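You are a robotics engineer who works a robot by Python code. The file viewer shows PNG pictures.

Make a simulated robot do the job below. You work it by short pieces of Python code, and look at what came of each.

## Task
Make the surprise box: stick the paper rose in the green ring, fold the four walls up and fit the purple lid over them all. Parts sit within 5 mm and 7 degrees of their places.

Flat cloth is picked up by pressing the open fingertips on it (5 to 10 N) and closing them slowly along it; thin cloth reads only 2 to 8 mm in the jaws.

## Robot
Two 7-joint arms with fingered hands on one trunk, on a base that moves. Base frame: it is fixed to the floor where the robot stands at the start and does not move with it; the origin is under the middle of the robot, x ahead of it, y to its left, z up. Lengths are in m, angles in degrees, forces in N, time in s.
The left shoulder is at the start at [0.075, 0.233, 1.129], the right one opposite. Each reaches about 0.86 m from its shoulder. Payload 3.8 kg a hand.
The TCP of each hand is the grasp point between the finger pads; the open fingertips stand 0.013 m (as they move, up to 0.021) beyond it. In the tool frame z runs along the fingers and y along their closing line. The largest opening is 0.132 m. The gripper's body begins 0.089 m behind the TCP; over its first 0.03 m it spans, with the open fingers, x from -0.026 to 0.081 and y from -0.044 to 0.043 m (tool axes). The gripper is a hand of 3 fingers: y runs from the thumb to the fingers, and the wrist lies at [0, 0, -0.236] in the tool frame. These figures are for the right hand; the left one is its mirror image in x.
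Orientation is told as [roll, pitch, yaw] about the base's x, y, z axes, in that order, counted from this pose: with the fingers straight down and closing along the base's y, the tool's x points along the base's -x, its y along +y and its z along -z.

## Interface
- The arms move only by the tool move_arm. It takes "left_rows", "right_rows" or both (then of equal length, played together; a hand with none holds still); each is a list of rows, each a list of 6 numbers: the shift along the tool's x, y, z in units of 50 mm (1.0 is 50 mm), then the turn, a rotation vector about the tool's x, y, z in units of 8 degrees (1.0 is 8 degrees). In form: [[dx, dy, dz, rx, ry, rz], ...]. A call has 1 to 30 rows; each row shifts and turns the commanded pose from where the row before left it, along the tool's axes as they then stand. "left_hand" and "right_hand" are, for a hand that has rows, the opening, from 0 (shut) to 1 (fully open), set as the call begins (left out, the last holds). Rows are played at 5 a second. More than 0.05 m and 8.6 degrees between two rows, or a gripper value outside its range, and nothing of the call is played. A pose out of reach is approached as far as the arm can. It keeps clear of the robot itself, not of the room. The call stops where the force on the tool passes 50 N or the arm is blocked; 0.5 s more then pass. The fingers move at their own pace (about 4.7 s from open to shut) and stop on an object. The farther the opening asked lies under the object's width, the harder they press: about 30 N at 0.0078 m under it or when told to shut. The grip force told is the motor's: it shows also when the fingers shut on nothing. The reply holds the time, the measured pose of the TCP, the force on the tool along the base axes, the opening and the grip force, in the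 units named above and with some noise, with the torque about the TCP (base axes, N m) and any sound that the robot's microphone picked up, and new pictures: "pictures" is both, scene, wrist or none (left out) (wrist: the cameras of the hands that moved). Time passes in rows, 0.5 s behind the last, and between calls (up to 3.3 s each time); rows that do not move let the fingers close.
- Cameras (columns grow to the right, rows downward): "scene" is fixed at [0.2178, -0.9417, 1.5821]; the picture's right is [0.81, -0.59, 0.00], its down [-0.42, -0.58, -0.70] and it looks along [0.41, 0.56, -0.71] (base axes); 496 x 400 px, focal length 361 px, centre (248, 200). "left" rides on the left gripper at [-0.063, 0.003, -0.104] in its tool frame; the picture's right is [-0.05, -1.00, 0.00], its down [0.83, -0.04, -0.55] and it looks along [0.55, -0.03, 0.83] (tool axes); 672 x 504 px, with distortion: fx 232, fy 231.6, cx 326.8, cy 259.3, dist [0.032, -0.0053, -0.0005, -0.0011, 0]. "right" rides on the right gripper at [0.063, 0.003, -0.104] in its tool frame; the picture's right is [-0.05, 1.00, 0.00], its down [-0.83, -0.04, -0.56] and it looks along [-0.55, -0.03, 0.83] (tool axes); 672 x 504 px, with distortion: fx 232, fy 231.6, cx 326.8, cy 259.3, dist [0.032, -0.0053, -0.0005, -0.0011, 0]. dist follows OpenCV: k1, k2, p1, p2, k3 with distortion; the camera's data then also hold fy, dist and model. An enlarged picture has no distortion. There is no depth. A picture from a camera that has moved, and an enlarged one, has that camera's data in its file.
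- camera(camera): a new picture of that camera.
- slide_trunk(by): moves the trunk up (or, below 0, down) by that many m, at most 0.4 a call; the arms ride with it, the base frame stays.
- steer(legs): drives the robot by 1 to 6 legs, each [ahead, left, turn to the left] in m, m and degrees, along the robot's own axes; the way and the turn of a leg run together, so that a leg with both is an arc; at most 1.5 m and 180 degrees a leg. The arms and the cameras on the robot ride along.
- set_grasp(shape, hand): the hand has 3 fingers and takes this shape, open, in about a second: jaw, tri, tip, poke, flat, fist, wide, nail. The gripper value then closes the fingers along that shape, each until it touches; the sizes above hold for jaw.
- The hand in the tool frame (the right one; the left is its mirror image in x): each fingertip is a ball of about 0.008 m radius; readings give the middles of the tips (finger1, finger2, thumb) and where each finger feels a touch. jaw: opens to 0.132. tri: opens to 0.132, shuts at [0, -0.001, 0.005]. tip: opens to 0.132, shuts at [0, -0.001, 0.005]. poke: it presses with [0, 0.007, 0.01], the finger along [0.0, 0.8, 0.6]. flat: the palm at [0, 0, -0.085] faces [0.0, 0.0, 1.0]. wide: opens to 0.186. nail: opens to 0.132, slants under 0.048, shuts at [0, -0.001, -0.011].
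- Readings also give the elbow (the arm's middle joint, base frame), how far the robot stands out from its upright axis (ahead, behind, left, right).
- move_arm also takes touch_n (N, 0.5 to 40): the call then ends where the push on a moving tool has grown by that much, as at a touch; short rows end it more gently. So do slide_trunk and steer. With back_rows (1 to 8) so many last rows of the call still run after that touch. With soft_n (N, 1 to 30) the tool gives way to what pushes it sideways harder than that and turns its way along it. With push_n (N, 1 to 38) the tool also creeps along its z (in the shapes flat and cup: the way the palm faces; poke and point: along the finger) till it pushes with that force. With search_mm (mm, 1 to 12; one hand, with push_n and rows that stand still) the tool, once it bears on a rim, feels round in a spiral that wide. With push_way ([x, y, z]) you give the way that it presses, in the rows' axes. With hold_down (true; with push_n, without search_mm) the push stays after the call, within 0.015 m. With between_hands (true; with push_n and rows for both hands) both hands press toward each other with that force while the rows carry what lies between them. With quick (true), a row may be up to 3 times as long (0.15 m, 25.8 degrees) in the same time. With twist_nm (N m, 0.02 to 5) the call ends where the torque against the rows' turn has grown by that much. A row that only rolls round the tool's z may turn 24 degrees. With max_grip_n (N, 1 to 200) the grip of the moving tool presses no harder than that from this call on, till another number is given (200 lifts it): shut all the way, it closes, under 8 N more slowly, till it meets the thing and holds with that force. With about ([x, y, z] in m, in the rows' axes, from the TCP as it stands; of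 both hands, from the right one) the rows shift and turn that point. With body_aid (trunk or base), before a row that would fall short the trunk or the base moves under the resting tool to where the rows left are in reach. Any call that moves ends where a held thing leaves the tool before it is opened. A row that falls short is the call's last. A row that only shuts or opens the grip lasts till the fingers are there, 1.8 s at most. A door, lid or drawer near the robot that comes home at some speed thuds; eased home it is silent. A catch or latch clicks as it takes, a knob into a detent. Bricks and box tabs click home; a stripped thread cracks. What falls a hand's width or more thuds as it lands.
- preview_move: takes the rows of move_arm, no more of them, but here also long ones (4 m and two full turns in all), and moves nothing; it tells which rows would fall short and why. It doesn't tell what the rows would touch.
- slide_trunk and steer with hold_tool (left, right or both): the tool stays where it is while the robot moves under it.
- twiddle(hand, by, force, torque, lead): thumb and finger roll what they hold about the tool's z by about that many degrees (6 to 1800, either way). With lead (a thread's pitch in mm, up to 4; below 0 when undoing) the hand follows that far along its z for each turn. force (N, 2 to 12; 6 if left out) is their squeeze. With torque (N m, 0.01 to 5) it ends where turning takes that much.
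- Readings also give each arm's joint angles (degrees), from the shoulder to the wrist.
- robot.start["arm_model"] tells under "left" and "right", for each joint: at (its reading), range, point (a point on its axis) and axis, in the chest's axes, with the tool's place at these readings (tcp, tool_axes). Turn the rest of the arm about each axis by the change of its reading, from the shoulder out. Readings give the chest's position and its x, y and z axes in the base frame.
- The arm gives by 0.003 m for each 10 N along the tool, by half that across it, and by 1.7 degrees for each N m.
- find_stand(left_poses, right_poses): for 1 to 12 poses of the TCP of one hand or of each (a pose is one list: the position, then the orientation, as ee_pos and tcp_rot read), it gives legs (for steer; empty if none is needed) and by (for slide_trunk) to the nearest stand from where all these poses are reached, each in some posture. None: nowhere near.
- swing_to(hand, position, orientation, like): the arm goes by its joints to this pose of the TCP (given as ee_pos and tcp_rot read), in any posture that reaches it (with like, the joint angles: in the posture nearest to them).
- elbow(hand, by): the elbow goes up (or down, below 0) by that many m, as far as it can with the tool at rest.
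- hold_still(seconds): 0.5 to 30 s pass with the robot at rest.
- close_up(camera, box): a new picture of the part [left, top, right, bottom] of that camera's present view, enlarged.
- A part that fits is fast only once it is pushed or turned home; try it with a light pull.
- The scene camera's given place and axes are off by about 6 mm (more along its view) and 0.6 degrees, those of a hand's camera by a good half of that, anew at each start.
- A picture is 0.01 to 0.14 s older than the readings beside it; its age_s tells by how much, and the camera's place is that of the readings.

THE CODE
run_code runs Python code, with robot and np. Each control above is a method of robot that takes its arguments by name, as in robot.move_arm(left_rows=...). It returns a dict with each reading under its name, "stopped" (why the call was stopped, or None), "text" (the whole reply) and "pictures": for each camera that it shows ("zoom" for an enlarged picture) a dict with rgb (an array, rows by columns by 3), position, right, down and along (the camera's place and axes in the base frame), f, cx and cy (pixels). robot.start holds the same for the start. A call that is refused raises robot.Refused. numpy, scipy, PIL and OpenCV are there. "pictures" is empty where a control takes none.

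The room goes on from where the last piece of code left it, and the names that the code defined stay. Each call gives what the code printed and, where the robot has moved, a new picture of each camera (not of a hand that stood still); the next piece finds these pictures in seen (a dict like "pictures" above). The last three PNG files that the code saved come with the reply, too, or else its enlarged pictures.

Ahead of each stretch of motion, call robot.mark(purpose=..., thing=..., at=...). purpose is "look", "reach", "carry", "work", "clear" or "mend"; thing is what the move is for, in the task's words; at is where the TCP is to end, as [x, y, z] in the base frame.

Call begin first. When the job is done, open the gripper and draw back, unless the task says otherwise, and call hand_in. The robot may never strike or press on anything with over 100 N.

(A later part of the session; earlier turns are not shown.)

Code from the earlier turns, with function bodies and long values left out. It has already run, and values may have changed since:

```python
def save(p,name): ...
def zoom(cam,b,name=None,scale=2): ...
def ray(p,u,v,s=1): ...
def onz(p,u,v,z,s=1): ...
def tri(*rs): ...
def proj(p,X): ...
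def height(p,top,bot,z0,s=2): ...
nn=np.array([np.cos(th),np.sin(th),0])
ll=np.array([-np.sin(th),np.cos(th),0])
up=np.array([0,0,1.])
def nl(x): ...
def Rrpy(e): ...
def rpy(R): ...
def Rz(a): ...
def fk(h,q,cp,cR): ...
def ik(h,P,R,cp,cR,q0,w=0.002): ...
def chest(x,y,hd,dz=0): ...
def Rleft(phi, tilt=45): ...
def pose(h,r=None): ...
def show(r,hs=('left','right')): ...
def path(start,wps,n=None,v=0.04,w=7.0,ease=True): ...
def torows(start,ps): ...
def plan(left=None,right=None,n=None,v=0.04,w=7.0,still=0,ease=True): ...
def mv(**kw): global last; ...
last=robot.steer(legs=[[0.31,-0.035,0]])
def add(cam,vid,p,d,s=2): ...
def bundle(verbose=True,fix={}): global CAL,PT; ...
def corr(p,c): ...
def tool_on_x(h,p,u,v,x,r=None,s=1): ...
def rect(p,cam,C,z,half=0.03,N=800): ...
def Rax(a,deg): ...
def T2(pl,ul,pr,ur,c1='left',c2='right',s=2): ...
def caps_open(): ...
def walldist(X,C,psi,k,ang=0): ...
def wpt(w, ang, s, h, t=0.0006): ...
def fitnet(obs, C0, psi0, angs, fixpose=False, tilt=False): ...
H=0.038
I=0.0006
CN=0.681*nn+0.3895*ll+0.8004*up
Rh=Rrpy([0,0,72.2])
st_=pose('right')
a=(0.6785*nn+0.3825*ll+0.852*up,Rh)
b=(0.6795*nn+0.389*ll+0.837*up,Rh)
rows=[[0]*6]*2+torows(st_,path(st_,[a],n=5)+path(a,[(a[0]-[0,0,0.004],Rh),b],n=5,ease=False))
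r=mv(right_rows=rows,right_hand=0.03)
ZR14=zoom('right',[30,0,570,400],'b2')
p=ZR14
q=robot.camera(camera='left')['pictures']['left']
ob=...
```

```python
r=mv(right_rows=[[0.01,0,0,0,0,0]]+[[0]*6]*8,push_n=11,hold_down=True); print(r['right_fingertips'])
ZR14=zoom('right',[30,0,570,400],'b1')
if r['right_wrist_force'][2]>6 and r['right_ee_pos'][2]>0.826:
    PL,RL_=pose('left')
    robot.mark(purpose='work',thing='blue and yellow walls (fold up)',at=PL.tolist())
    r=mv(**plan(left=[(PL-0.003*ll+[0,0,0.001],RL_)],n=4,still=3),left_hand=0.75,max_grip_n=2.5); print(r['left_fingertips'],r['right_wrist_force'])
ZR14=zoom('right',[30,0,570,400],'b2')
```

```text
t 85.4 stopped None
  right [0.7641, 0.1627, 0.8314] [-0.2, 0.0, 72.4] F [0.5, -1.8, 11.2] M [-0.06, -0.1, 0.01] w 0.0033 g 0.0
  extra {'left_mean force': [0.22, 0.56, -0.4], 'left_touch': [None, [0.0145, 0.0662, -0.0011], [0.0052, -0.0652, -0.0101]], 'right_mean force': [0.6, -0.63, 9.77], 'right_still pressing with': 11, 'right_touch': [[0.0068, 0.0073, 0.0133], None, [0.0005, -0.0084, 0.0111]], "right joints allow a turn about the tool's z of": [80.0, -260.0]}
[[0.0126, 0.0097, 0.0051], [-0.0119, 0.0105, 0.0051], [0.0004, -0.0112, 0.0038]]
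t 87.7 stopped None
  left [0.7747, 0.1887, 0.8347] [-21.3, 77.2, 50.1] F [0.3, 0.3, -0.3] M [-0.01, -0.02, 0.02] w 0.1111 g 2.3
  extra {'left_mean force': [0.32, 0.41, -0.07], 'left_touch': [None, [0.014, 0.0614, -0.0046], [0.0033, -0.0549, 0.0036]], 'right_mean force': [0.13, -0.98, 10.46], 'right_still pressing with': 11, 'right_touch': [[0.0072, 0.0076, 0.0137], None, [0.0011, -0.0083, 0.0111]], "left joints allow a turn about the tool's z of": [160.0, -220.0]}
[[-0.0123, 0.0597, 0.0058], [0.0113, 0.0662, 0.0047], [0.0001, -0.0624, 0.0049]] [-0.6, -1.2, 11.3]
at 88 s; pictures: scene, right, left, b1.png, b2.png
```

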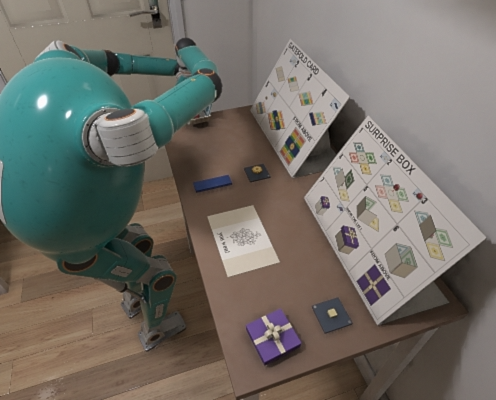

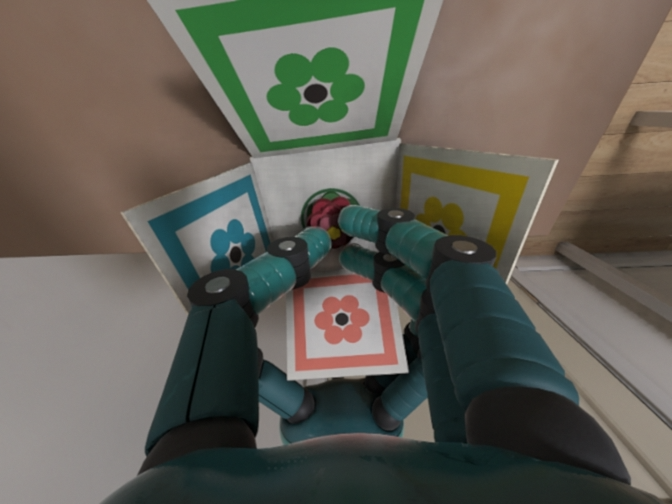

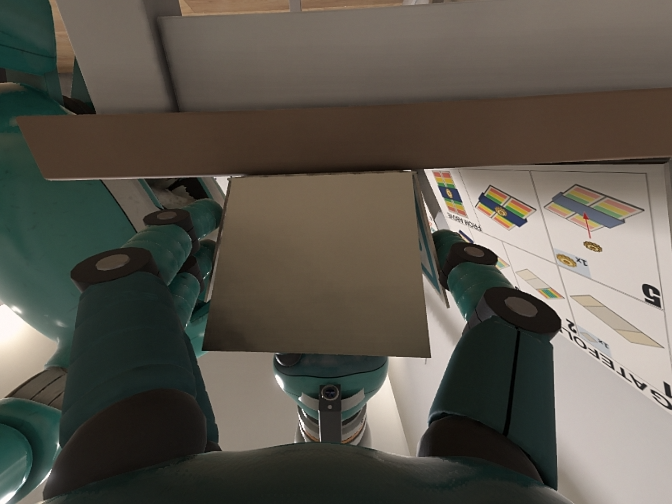

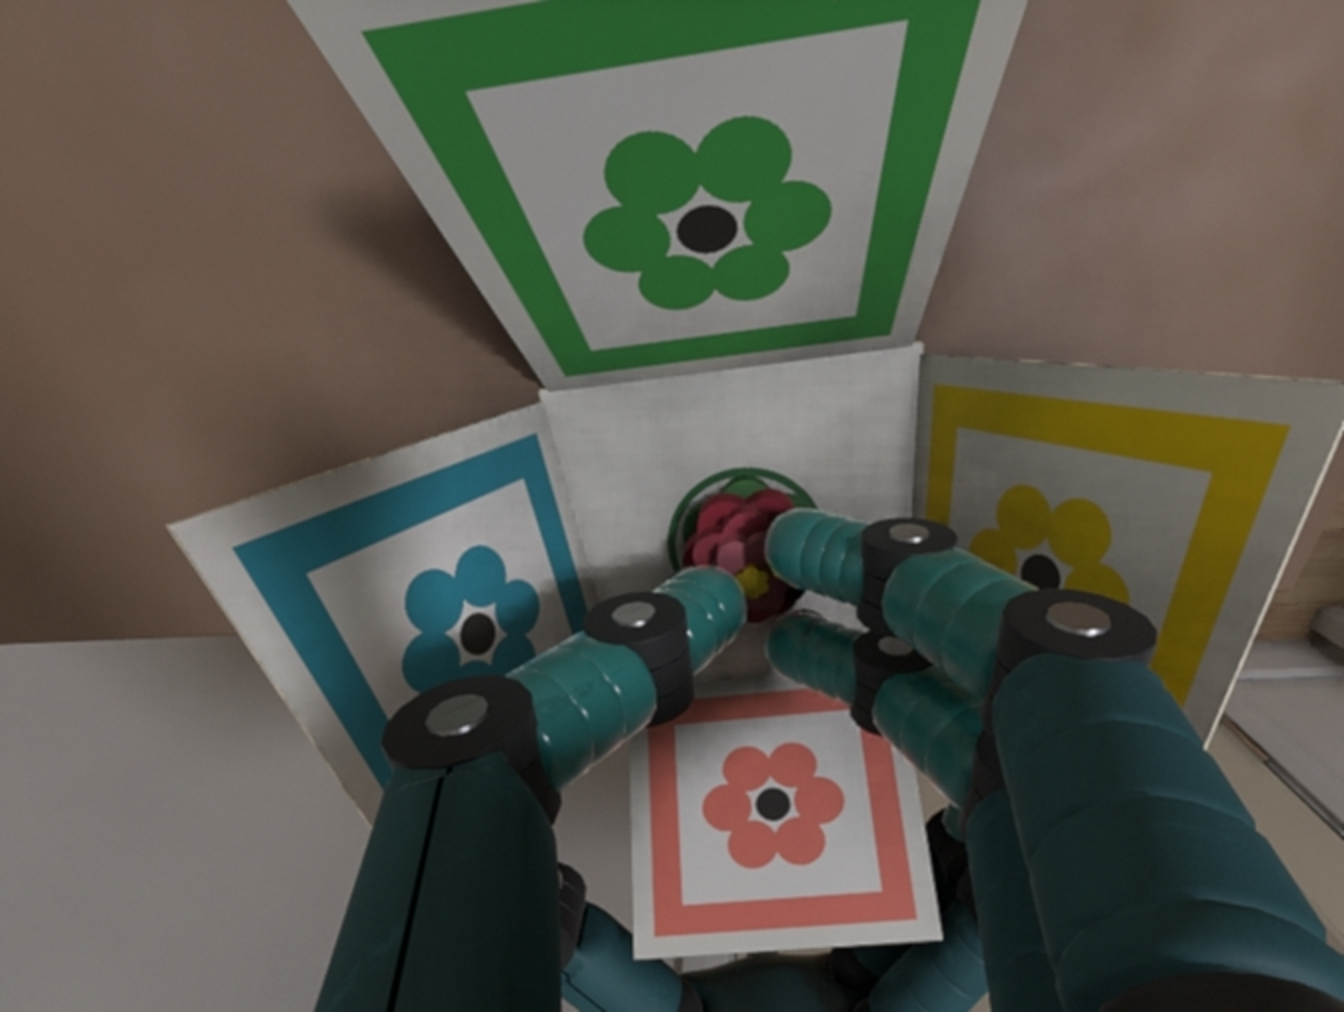

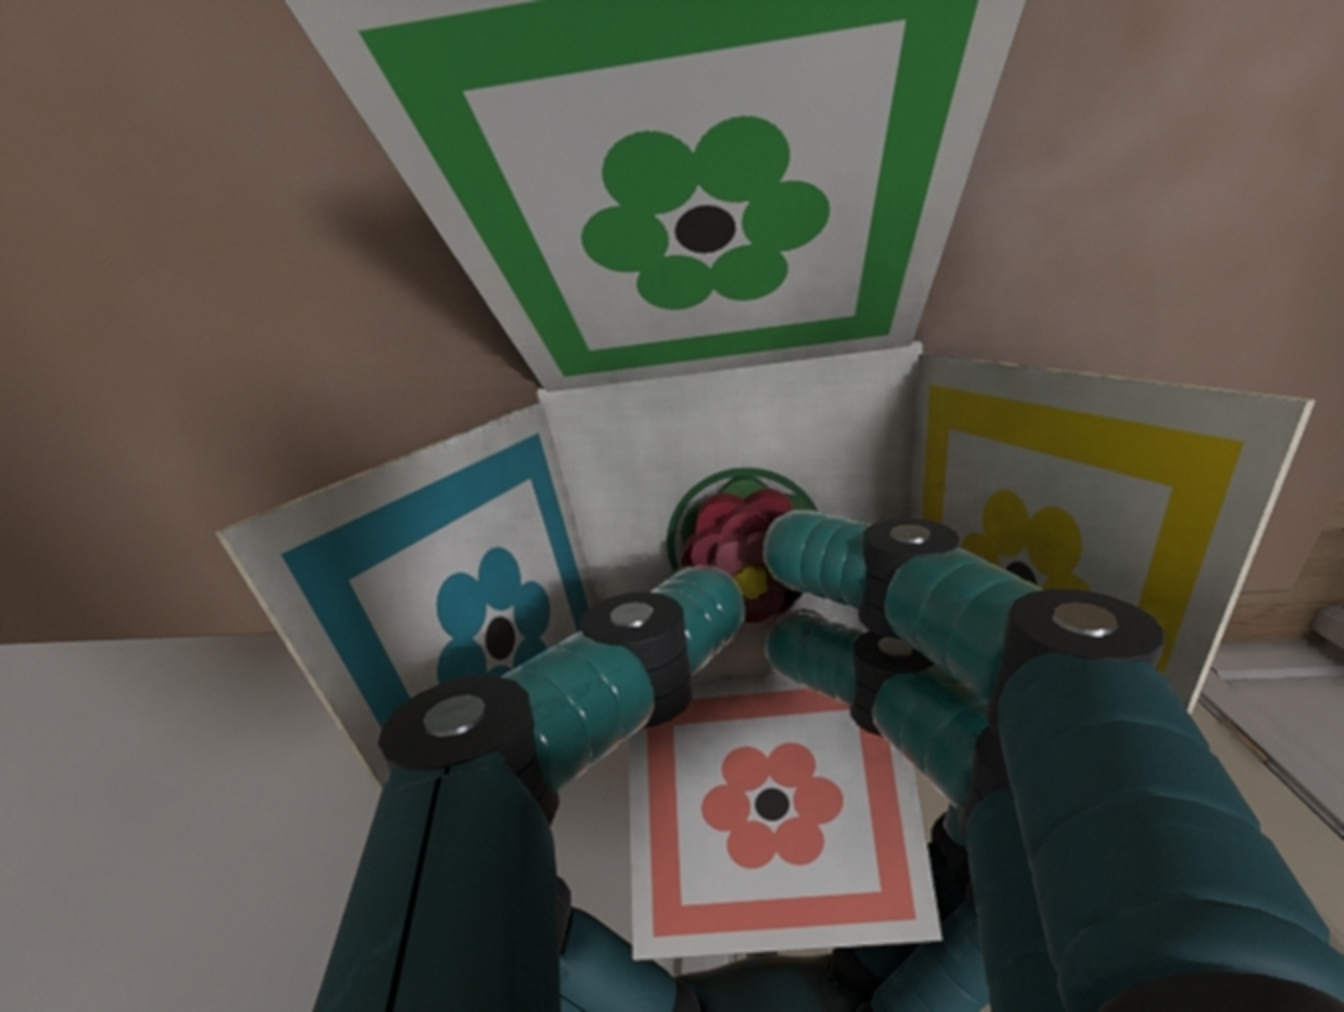

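```python
r=mv(left_rows=[[0]*6]*4,left_hand=0.70,max_grip_n=4.5); print(r['left_fingertips'],r['right_wrist_force'])
ZR14=zoom('right',[30,0,570,400],'b2')
```

```text
t 89.0 stopped None
  left [0.7745, 0.1885, 0.8347] [-21.3, 77.2, 50.3] F [-0.4, 0.0, 0.5] M [0.0, 0.02, 0.02] w 0.1004 g 4.3
  extra {'left_mean force': [-0.21, -0.01, 0.09], 'left_touch': [[-0.01, 0.0483, 0.0044], None, [0.0026, -0.0469, 0.0054]], 'right_mean force': [0.52, -0.97, 11.1], 'right_still pressing with': 11, 'right_touch': [[0.0067, 0.0076, 0.0134], None, [0.0008, -0.0089, 0.011]], "left joints allow a turn about the tool's z of": [160.0, -220.0]}
[[-0.0122, 0.0545, 0.0064], [0.0126, 0.0589, 0.0063], [-0.0004, -0.0554, 0.0059]] [0.3, -0.7, 9.7]
at 89 s; pictures: scene, left, b2.png
```

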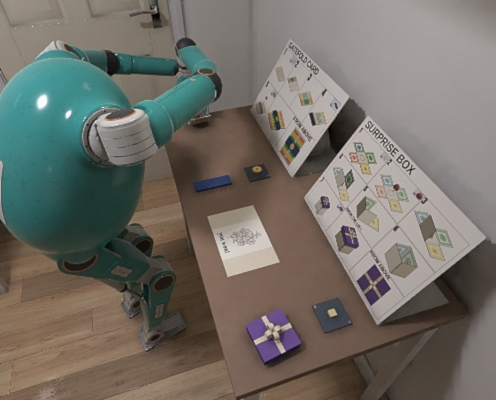

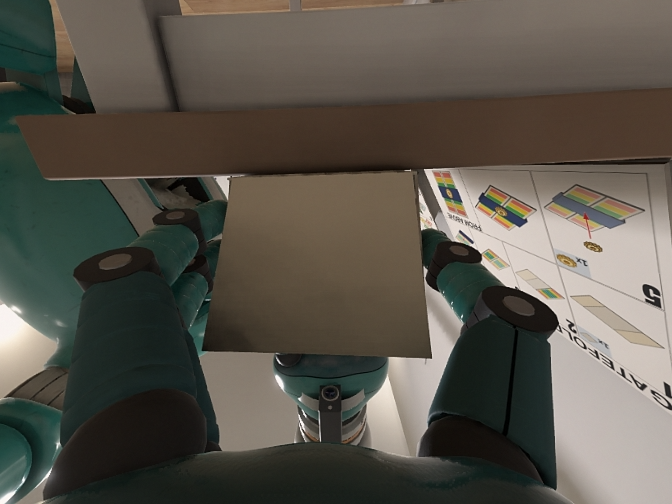

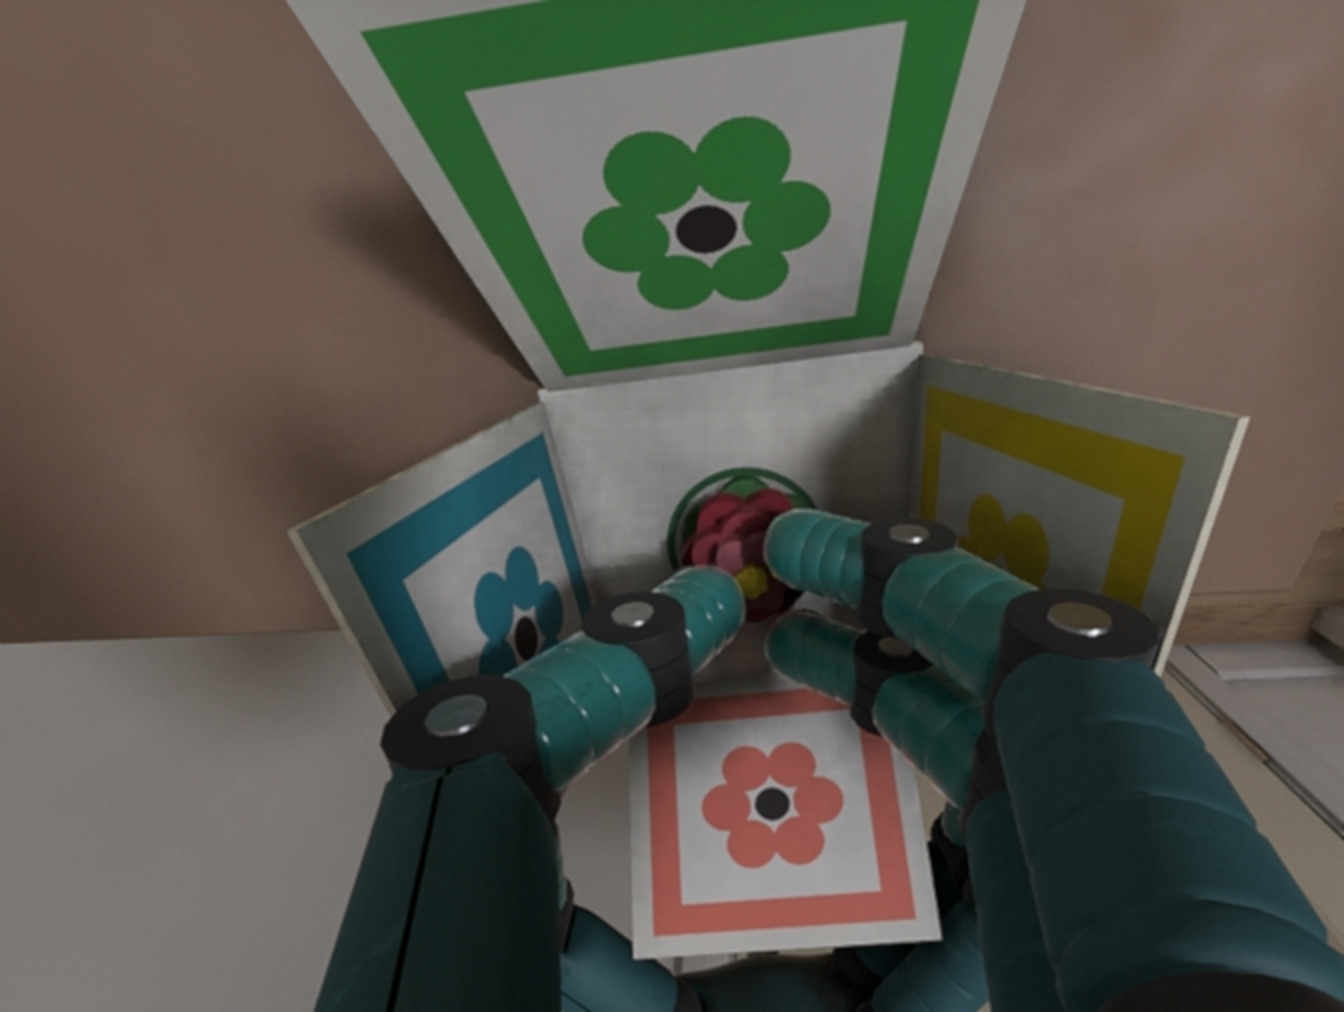

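```python
p=ZR14
ob=[('right',p,'g',.035,0,I,(706,229)),('right',p,'r',.035,0,I,(771,804)),('right',p,'b',.07,-H,I,(298,529)),('right',p,'y',.07,H,I,(1237,417)),('right',p,'r',.07,H,I,(942,940)),('right',p,'r',.07,-H,I,(634,960)),('right',p,'g',0,.04,I,(538,392)),('right',p,'g',0,-.04,I,(923,343))]
CN,psiN,an=fitnet(ob,CN,-104,dict(g=49,b=75,r=49,y=75))
PL,RL_=pose('left'); RLh=Rleft(-106.5,12)
r=mv(**plan(left=[(PL-[0,0,0.0045],RLh)],n=4,still=2),left_hand=0.67,max_grip_n=6.5); print(r['left_fingertips'],r['right_wrist_force'])
ZR14=zoom('right',[30,0,570,400],'b2')
```

```text
C [0.6799 0.3871 0.8009] psi -104.1 tilt [ 0. -0.] {'b': 81.1, 'g': 49.1, 'r': 49.9, 'y': 76.2} maxres px 1.4
t 90.9 stopped None
  left [0.7756, 0.1911, 0.8296] [1.5, 78.0, 75.1] F [-2.4, 0.7, 2.0] M [0.01, 0.05, -0.03] w 0.0898 g 5.7
  extra {'left_mean force': [-2.16, 0.56, 2.57], 'left_touch': [[-0.0102, 0.0449, 0.0054], [0.0129, 0.0497, 0.0051], [0.0012, -0.044, 0.0044]], 'right_mean force': [1.17, -1.03, 10.37], 'right_still pressing with': 11, 'right_touch': [[0.0118, 0.0487, -0.0384], None, [0.0014, -0.0092, 0.0106]], "left joints allow a turn about the tool's z of": [170.0, -210.0]}
[[-0.0118, 0.052, 0.0053], [0.012, 0.0561, 0.0047], [-0.0002, -0.0519, 0.0038]] [0.0, -0.8, 11.5]
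at 91 s; pictures: scene, left, b2.png
```

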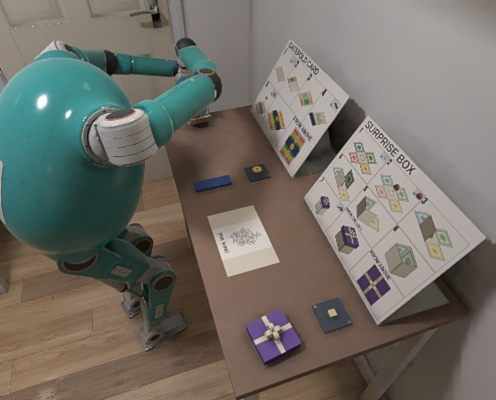

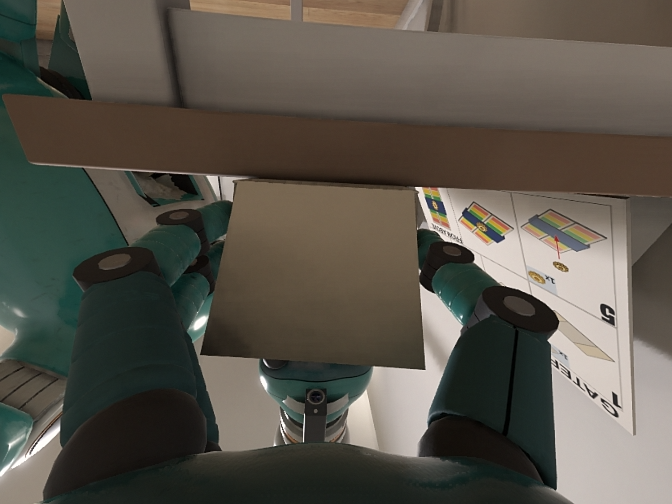

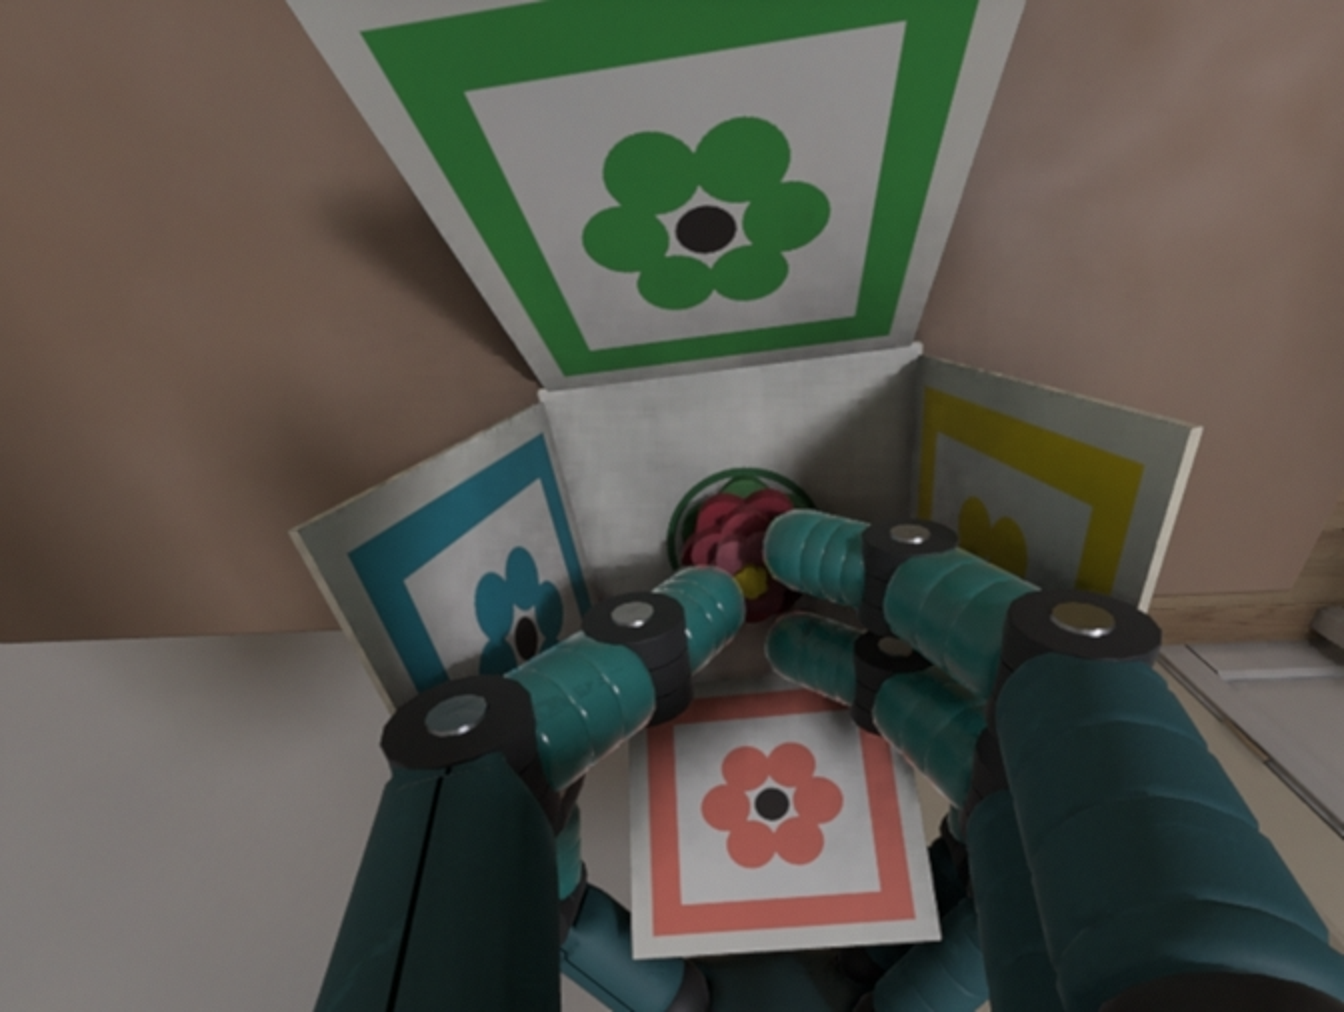

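```python
P,R=pose('right')
Th=CN-0.010*ll; Th[2]=0.896; Rh=Rrpy([0,0,75.5])
robot.mark(purpose='reach',thing='blue and yellow walls (take them over from above)',at=[float(Th[0]),float(Th[1]),0.862])
r=mv(**plan(right=[(P+[0,0,0.02],R),(Th,Rh)],n=8)); print(r['left_width'],r['left_gripper_force'],r['left_wrist_force'],r['left_fingertips'])
ZR15=zoom('right',[130,20,530,320],'b2'); save(robot.camera(camera='left')['pictures']['left'],'b3.png')
```

```text
t 92.9 stopped None
  right [0.7632, 0.15, 0.893] [0.0, 0.2, 75.4] F [-0.2, 0.6, 0.4] M [-0.02, 0.0, -0.02] w 0.004 g 0.0
  extra {'left_touch': [[-0.0101, 0.0399, 0.0051], None, [-0.0009, -0.042, 0.0032]], "right joints allow a turn about the tool's z of": [80.0, -260.0]}
0.0843 0.4 [-0.1, -0.1, 0.7] [[-0.0121, 0.0467, 0.0058], [0.0122, 0.0538, 0.0056], [0.0004, -0.0501, 0.0039]]
at 93 s; pictures: scene, right, left, b2.png, b3.png
```

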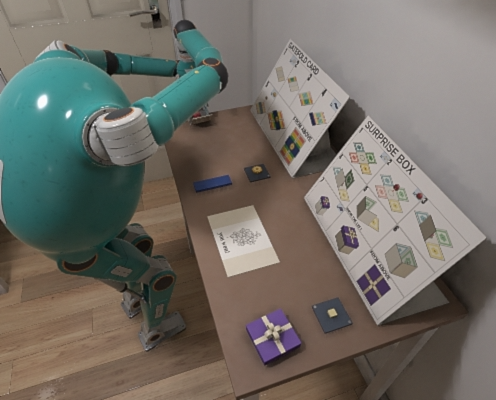

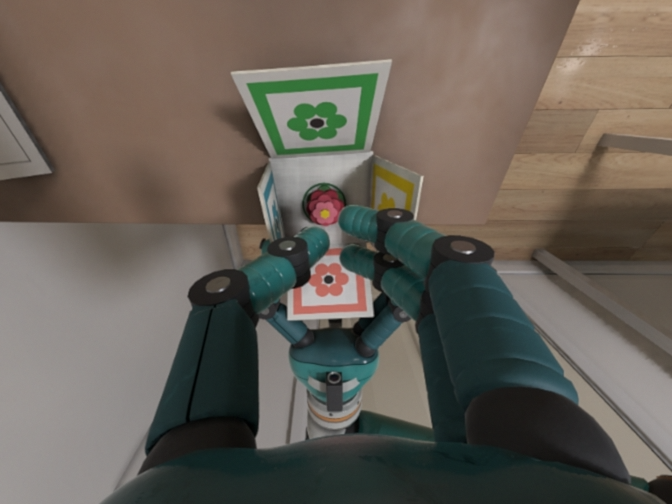

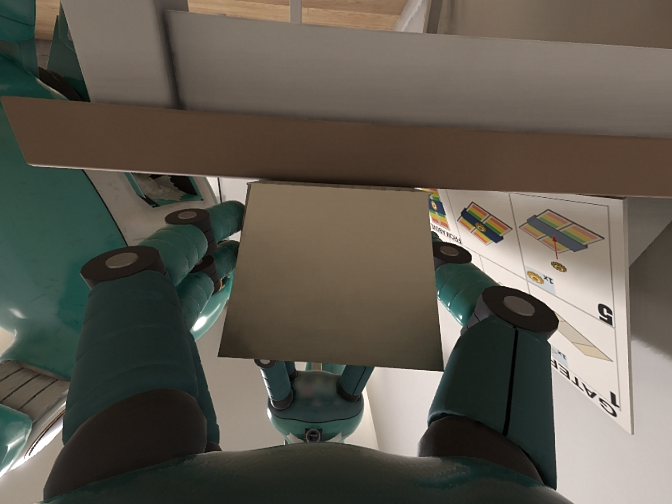

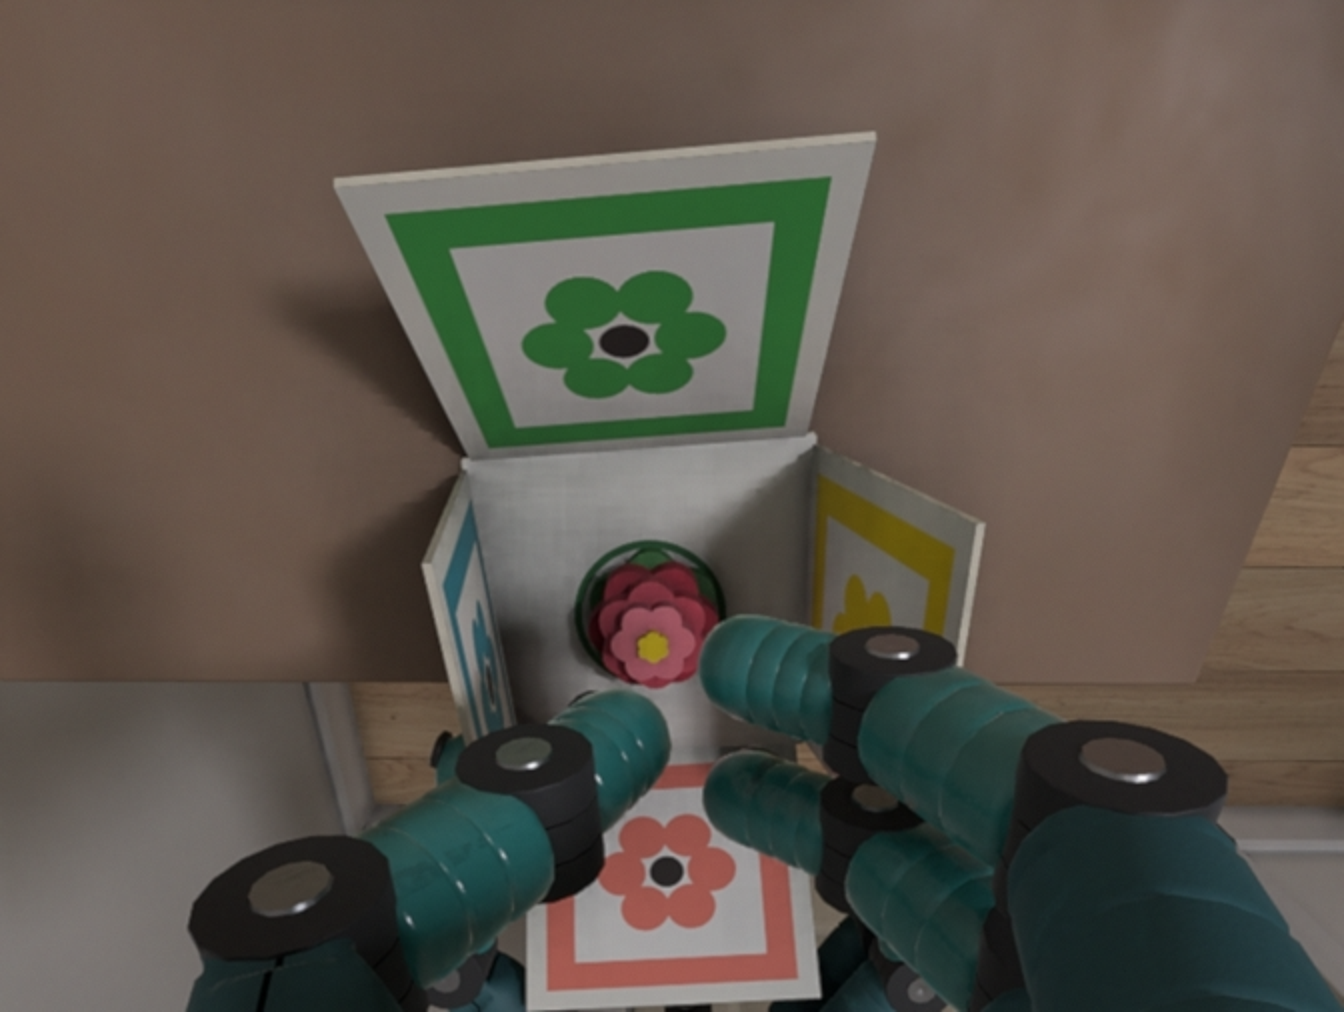

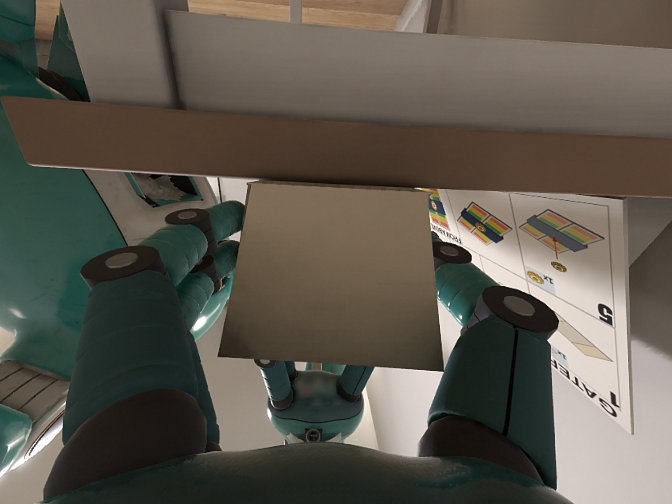

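```python
p=ZR15
ob=[('right',p,'g',.035,0,I,(624,341)),('right',p,'r',.035,0,I,(667,871)),('right',p,'b',.07,-H,I,(431,561)),('right',p,'y',.07,H,I,(977,522)),('right',p,'r',.07,H,I,(822,998)),('right',p,'r',.07,-H,I,(525,1009)),('right',p,'g',0,.04,I,(460,461)),('right',p,'g',0,-.04,I,(817,433)),('right',p,'g',.07,H,I,(334,187)),('right',p,'g',.07,-H,I,(877,139))]
CN,psiN,an=fitnet(ob,CN,-104,dict(g=49,b=95,r=49,y=80))
tb=CN+Rz(psiN)@wpt('b',an['b'],0.06,0,-I); ty=CN+Rz(psiN)@wpt('y',an['y'],0.06,0,-I); print(nl(tb),nl(ty))
rt=onz(corr(p,CAL['right']),653,648,CN[2]+0.0215,2); print('rose offset in card',Rz(psiN).T@(rt-CN))
Rh=Rrpy([0,0,psiN+180]); Th=(tb+ty)/2+0.009*Rz(psiN)[:,0]; Th[2]=0.8625
print(robot.preview_move(**plan(right=[(Th,Rh)],n=4))['text'])
```

```text
C [0.6878 0.3885 0.8023] psi -103.8 tilt [-0.  -0.7] {'b': 96.6, 'g': 48.4, 'r': 52.3, 'y': 78.1} maxres px 3.7
[0.7214 0.3909 0.8614] [0.6349 0.3849 0.8603]
rose offset in card [ 0.0003 -0.0008  0.0215]
every row is in reach
right fingertips at the last pose, as now bent (base frame): [[0.75, 0.145, 0.856], [0.755, 0.168, 0.856], [0.774, 0.151, 0.857]]
at 93 s; pictures: scene
```

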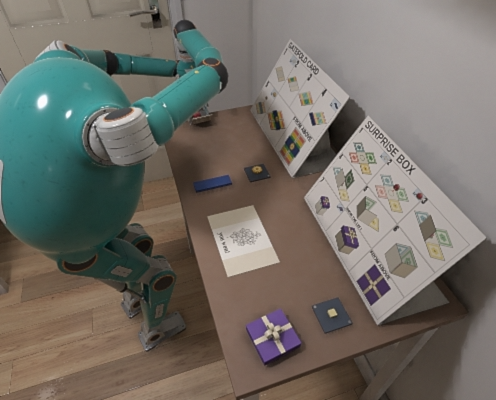

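```python
P,R=pose('right')
Th=0.6815*nn+0.379*ll+0.8625*up
r=mv(**plan(right=[(np.r_[Th[:2],0.898],Rh)],n=2,still=9),right_hand=0.88)
while last['right_width']<0.11: r=mv(right_rows=[[0]*6]*2)
r=mv(**plan(right=[(Th,Rh)],n=5))
ZR15=zoom('right',[130,20,530,320],'b1')
if r['stopped'] is None and abs(r['right_wrist_force'][2])<2:
    robot.mark(purpose='work',thing='blue and yellow walls (fold past upright)',at=(Th+0.003*nn).tolist())
    r=mv(**plan(right=[(Th+0.003*nn,Rh)],n=8,still=5),right_hand=0.38,max_grip_n=6); print(r['right_fingertips'],r['left_width'])
ZR15=zoom('right',[130,20,530,320],'b2'); save(robot.camera(camera='left')['pictures']['left'],'b3.png')
```

```text
t 95.4 stopped None
  right [0.7653, 0.1518, 0.8983] [0.0, 0.2, 75.9] F [-0.6, 0.1, -0.1] M [-0.01, 0.0, -0.03] w 0.1142 g 0.1
  extra {'left_mean force': [0.04, -0.19, 0.47], 'left_touch': [[-0.0101, 0.0403, 0.0052], None, [-0.0007, -0.0418, 0.0053]], 'right_mean force': [0.07, 0.01, -0.07], "right joints allow a turn about the tool's z of": [80.0, -260.0]}
t 96.8 stopped None
  right [0.7647, 0.1534, 0.8615] [0.3, -0.3, 76.4] F [-0.6, -0.4, -0.2] M [-0.01, -0.03, -0.02] w 0.1142 g 0.1
  extra {'left_touch': [[-0.0099, 0.0402, 0.0046], None, [-0.0014, -0.0426, 0.0053]], "right joints allow a turn about the tool's z of": [80.0, -260.0]}
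t 97.9 stopped stopped in row 1 (left hand): the held thing left the tool; the commanded pose is now the measured one
  right [0.7648, 0.1532, 0.8616] [0.3, -0.3, 76.4] F [0.4, -0.4, -0.2] M [-0.01, 0.0, -0.01] w 0.0647 g 0.0
  extra {"right joints allow a turn about the tool's z of": [80.0, -260.0], 'stopped in row 1 (left hand)': 'the held thing left the tool; the commanded pose is now the measured one'}
[[0.0125, 0.0365, 0.0053], [-0.0116, 0.0356, 0.005], [0.0004, -0.0455, 0.0043]] 0.0871
at 99 s; pictures: scene, right, left, b1.png, b2.png, b3.png
```

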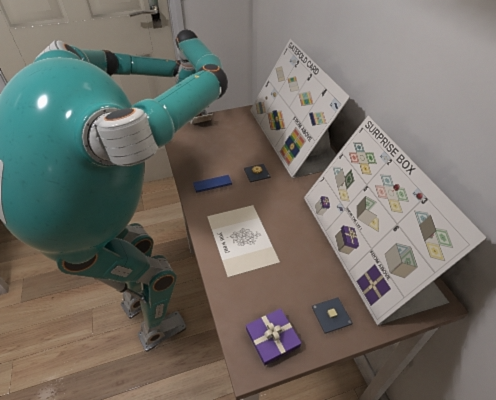

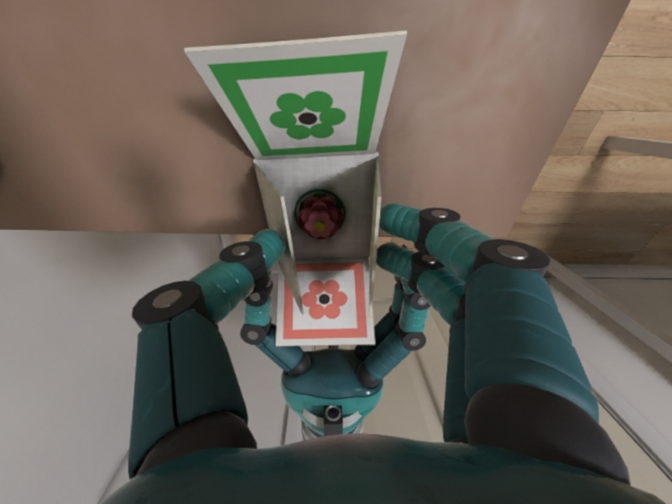

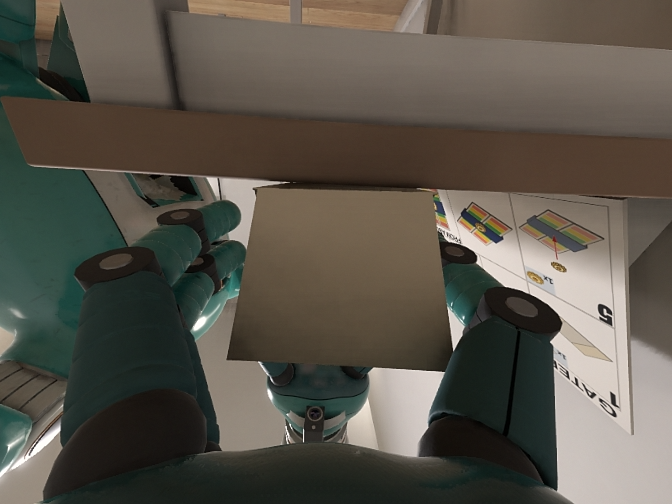

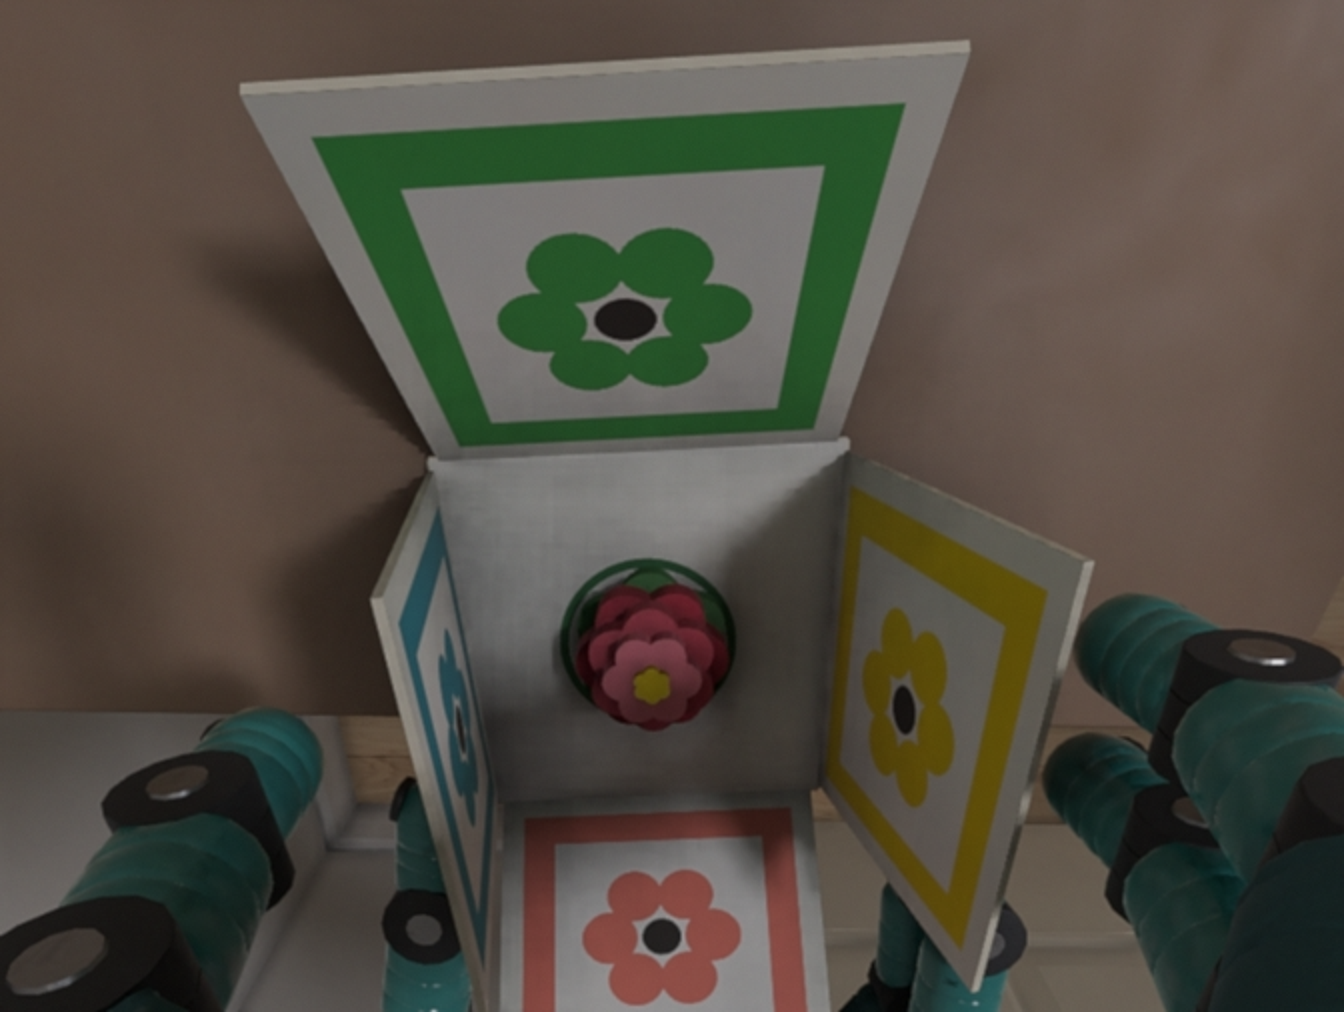

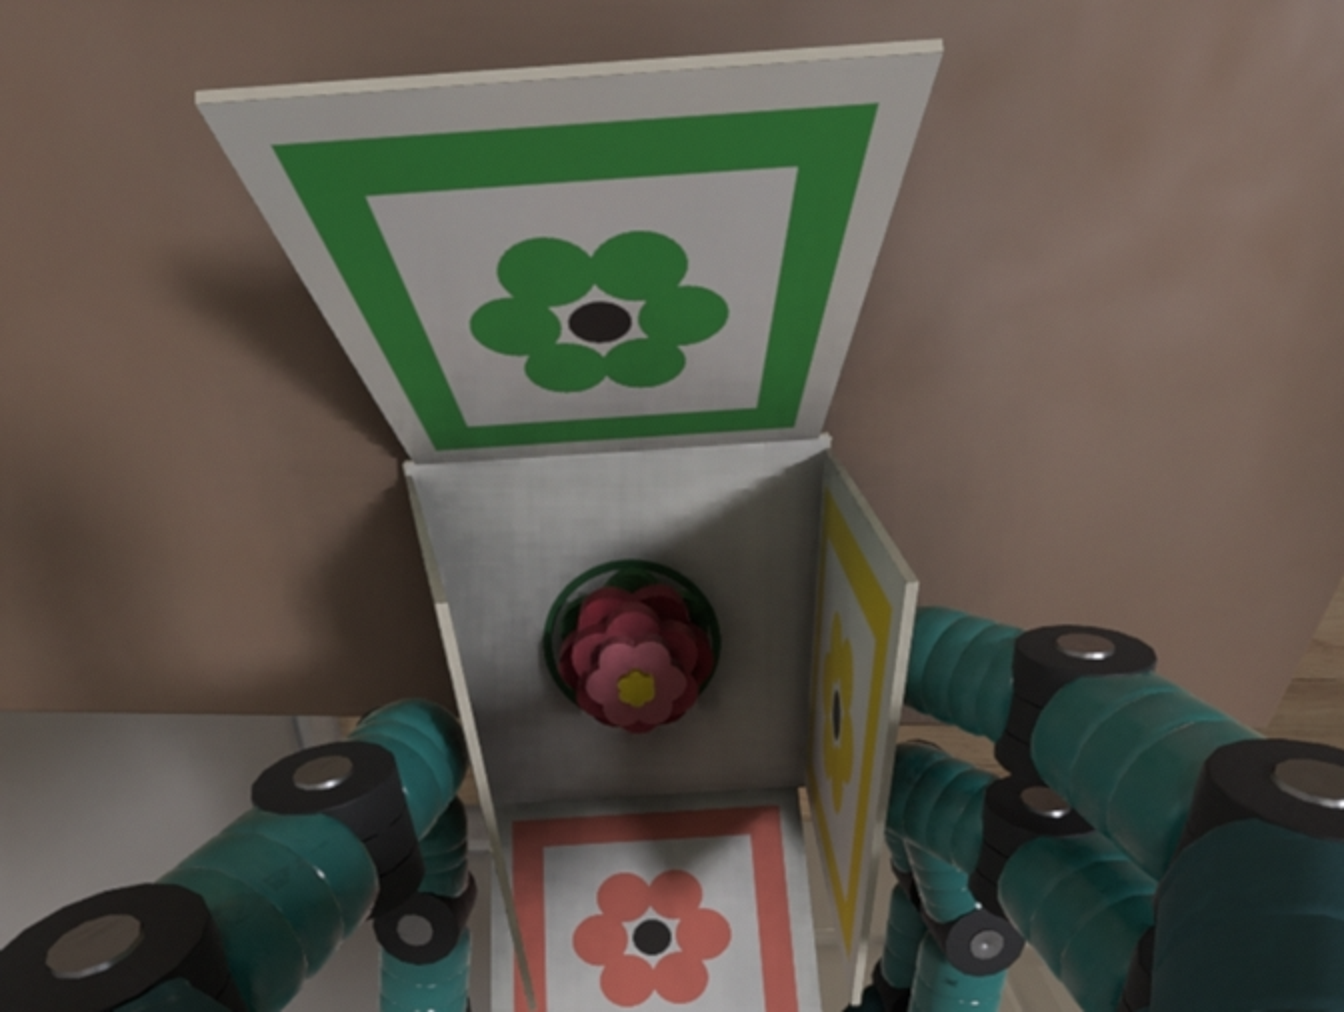

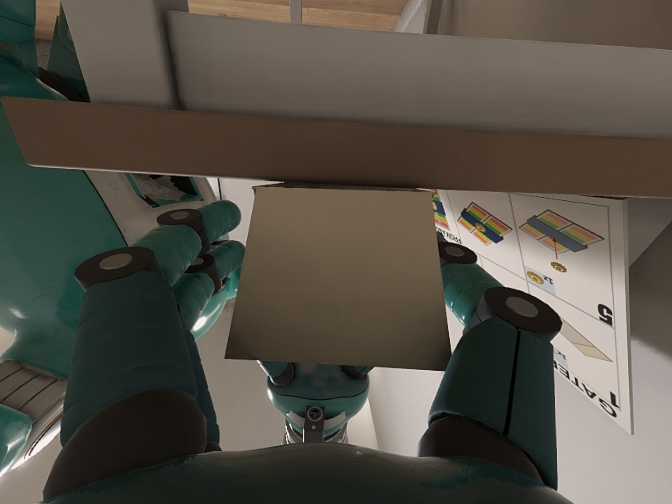

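```python
r=robot.camera(camera='right'); print(r['text'])
ZR15=zoom('right',[130,20,530,320],'b2')
p=ZR15
ob=[('right',p,'g',.035,0,I,(600,322)),('right',p,'r',.035,0,I,(652,937)),('right',p,'b',.07,-H,I,(446,600)),('right',p,'y',.07,H,I,(907,582)),('right',p,'g',0,.04,I,(403,464)),('right',p,'g',0,-.04,I,(831,436)),('right',p,'g',.07,H,I,(195,105)),('right',p,'g',.07,-H,I,(943,50))]
CN2,psiN2,an=fitnet(ob,CN,-104,dict(g=49,b=95,r=49,y=90),False,True)
```

```text
taken
C [0.6911 0.3878 0.8016] psi -103.4 tilt [ 0.6 -2.2] {'b': 106.4, 'g': 48.2, 'r': 46.7, 'y': 93.0} maxres px 3.7
at 99 s; pictures: b2.png
```

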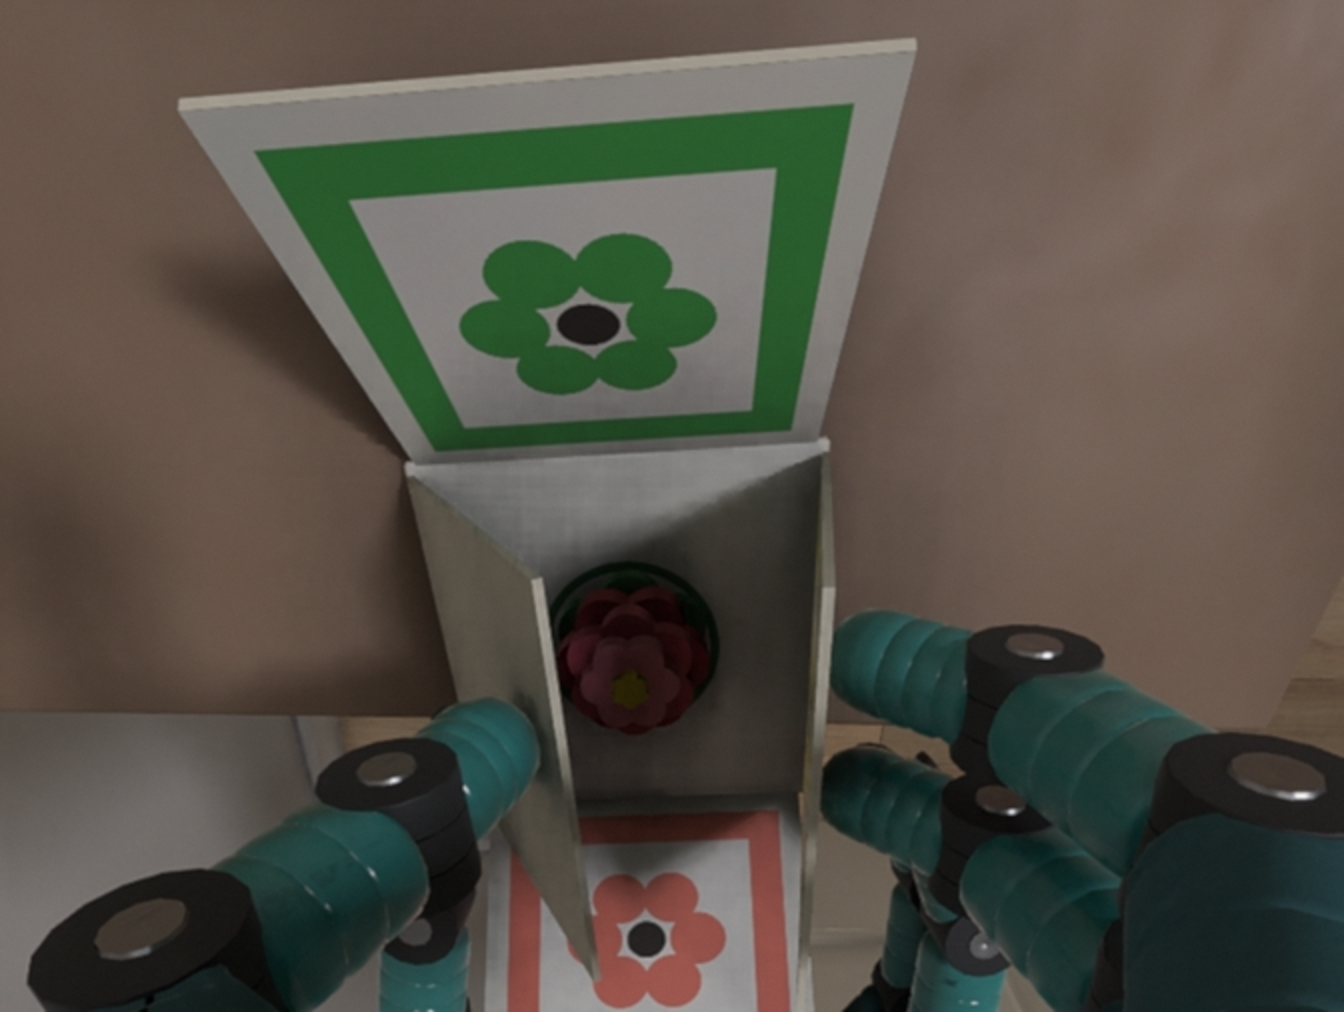

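```python
P,R=pose('right')
Cb=0.6905*nn+0.388*ll
P1=P+0.008*nn; off=np.r_[(P1-Cb)[:2],0]; print(Rz(psiN2).T@off)
dps=-17.8-(-103.6)
wps=[]
for l_,f_ in [(0.365,0),(0.342,0.1),(0.322,0.35),(0.306,0.68),(0.296,1.0)]:
    c=0.6905*nn+l_*ll; wps.append((np.r_[c[:2],P[2]]+Rz(dps*f_)@off,Rz(dps*f_)@R))
ps=path((P,R),[(P1,R)],n=3,ease=False)+path((P1,R),wps,n=18,v=0.015)
rows=torows((P,R),ps)
pv=robot.preview_move(right_rows=rows); print(pv['text'],np.abs(np.array(rows)).max(0))
if 'every row' in pv['text']:
    robot.mark(purpose='carry',thing='box card (back from the edge)',at=ps[-1][0].tolist())
    r=mv(right_rows=rows,left_rows=[[0]*6]*len(rows),left_hand=1.0); print(r['right_fingertips'])
ZR16=zoom('right',[130,20,530,320],'b2'); ZL16=zoom('left',[200,120,460,315],'b3')
```

```text
[ 0.0082 -0.0018  0.    ]
every row is in reach
right fingertips at the last pose, as now bent (base frame): [[0.758, 0.035, 0.856], [0.735, 0.043, 0.856], [0.765, 0.097, 0.857]] [0.28   0.0532 0.0014 0.004  0.004  0.7619]
t 104.3 stopped None
  left [0.7759, 0.1893, 0.8283] [1.4, 78.1, 75.0] F [0.2, -0.4, -0.6] M [0.02, -0.05, 0.0] w 0.1309 g 0.0
  right [0.7559, 0.0669, 0.8611] [0.0, -0.1, 161.9] F [-0.1, 0.2, 0.5] M [-0.02, 0.02, 0.0] w 0.0502 g 0.6
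  extra {"left joints allow a turn about the tool's z of": [170.0, -210.0], "right joints allow a turn about the tool's z of": [160.0, -180.0]}
[[0.0124, 0.0324, 0.0054], [-0.0119, 0.0322, 0.0047], [0.0003, -0.0347, 0.0038]]
at 104 s; pictures: scene, right, left, b2.png, b3.png
```

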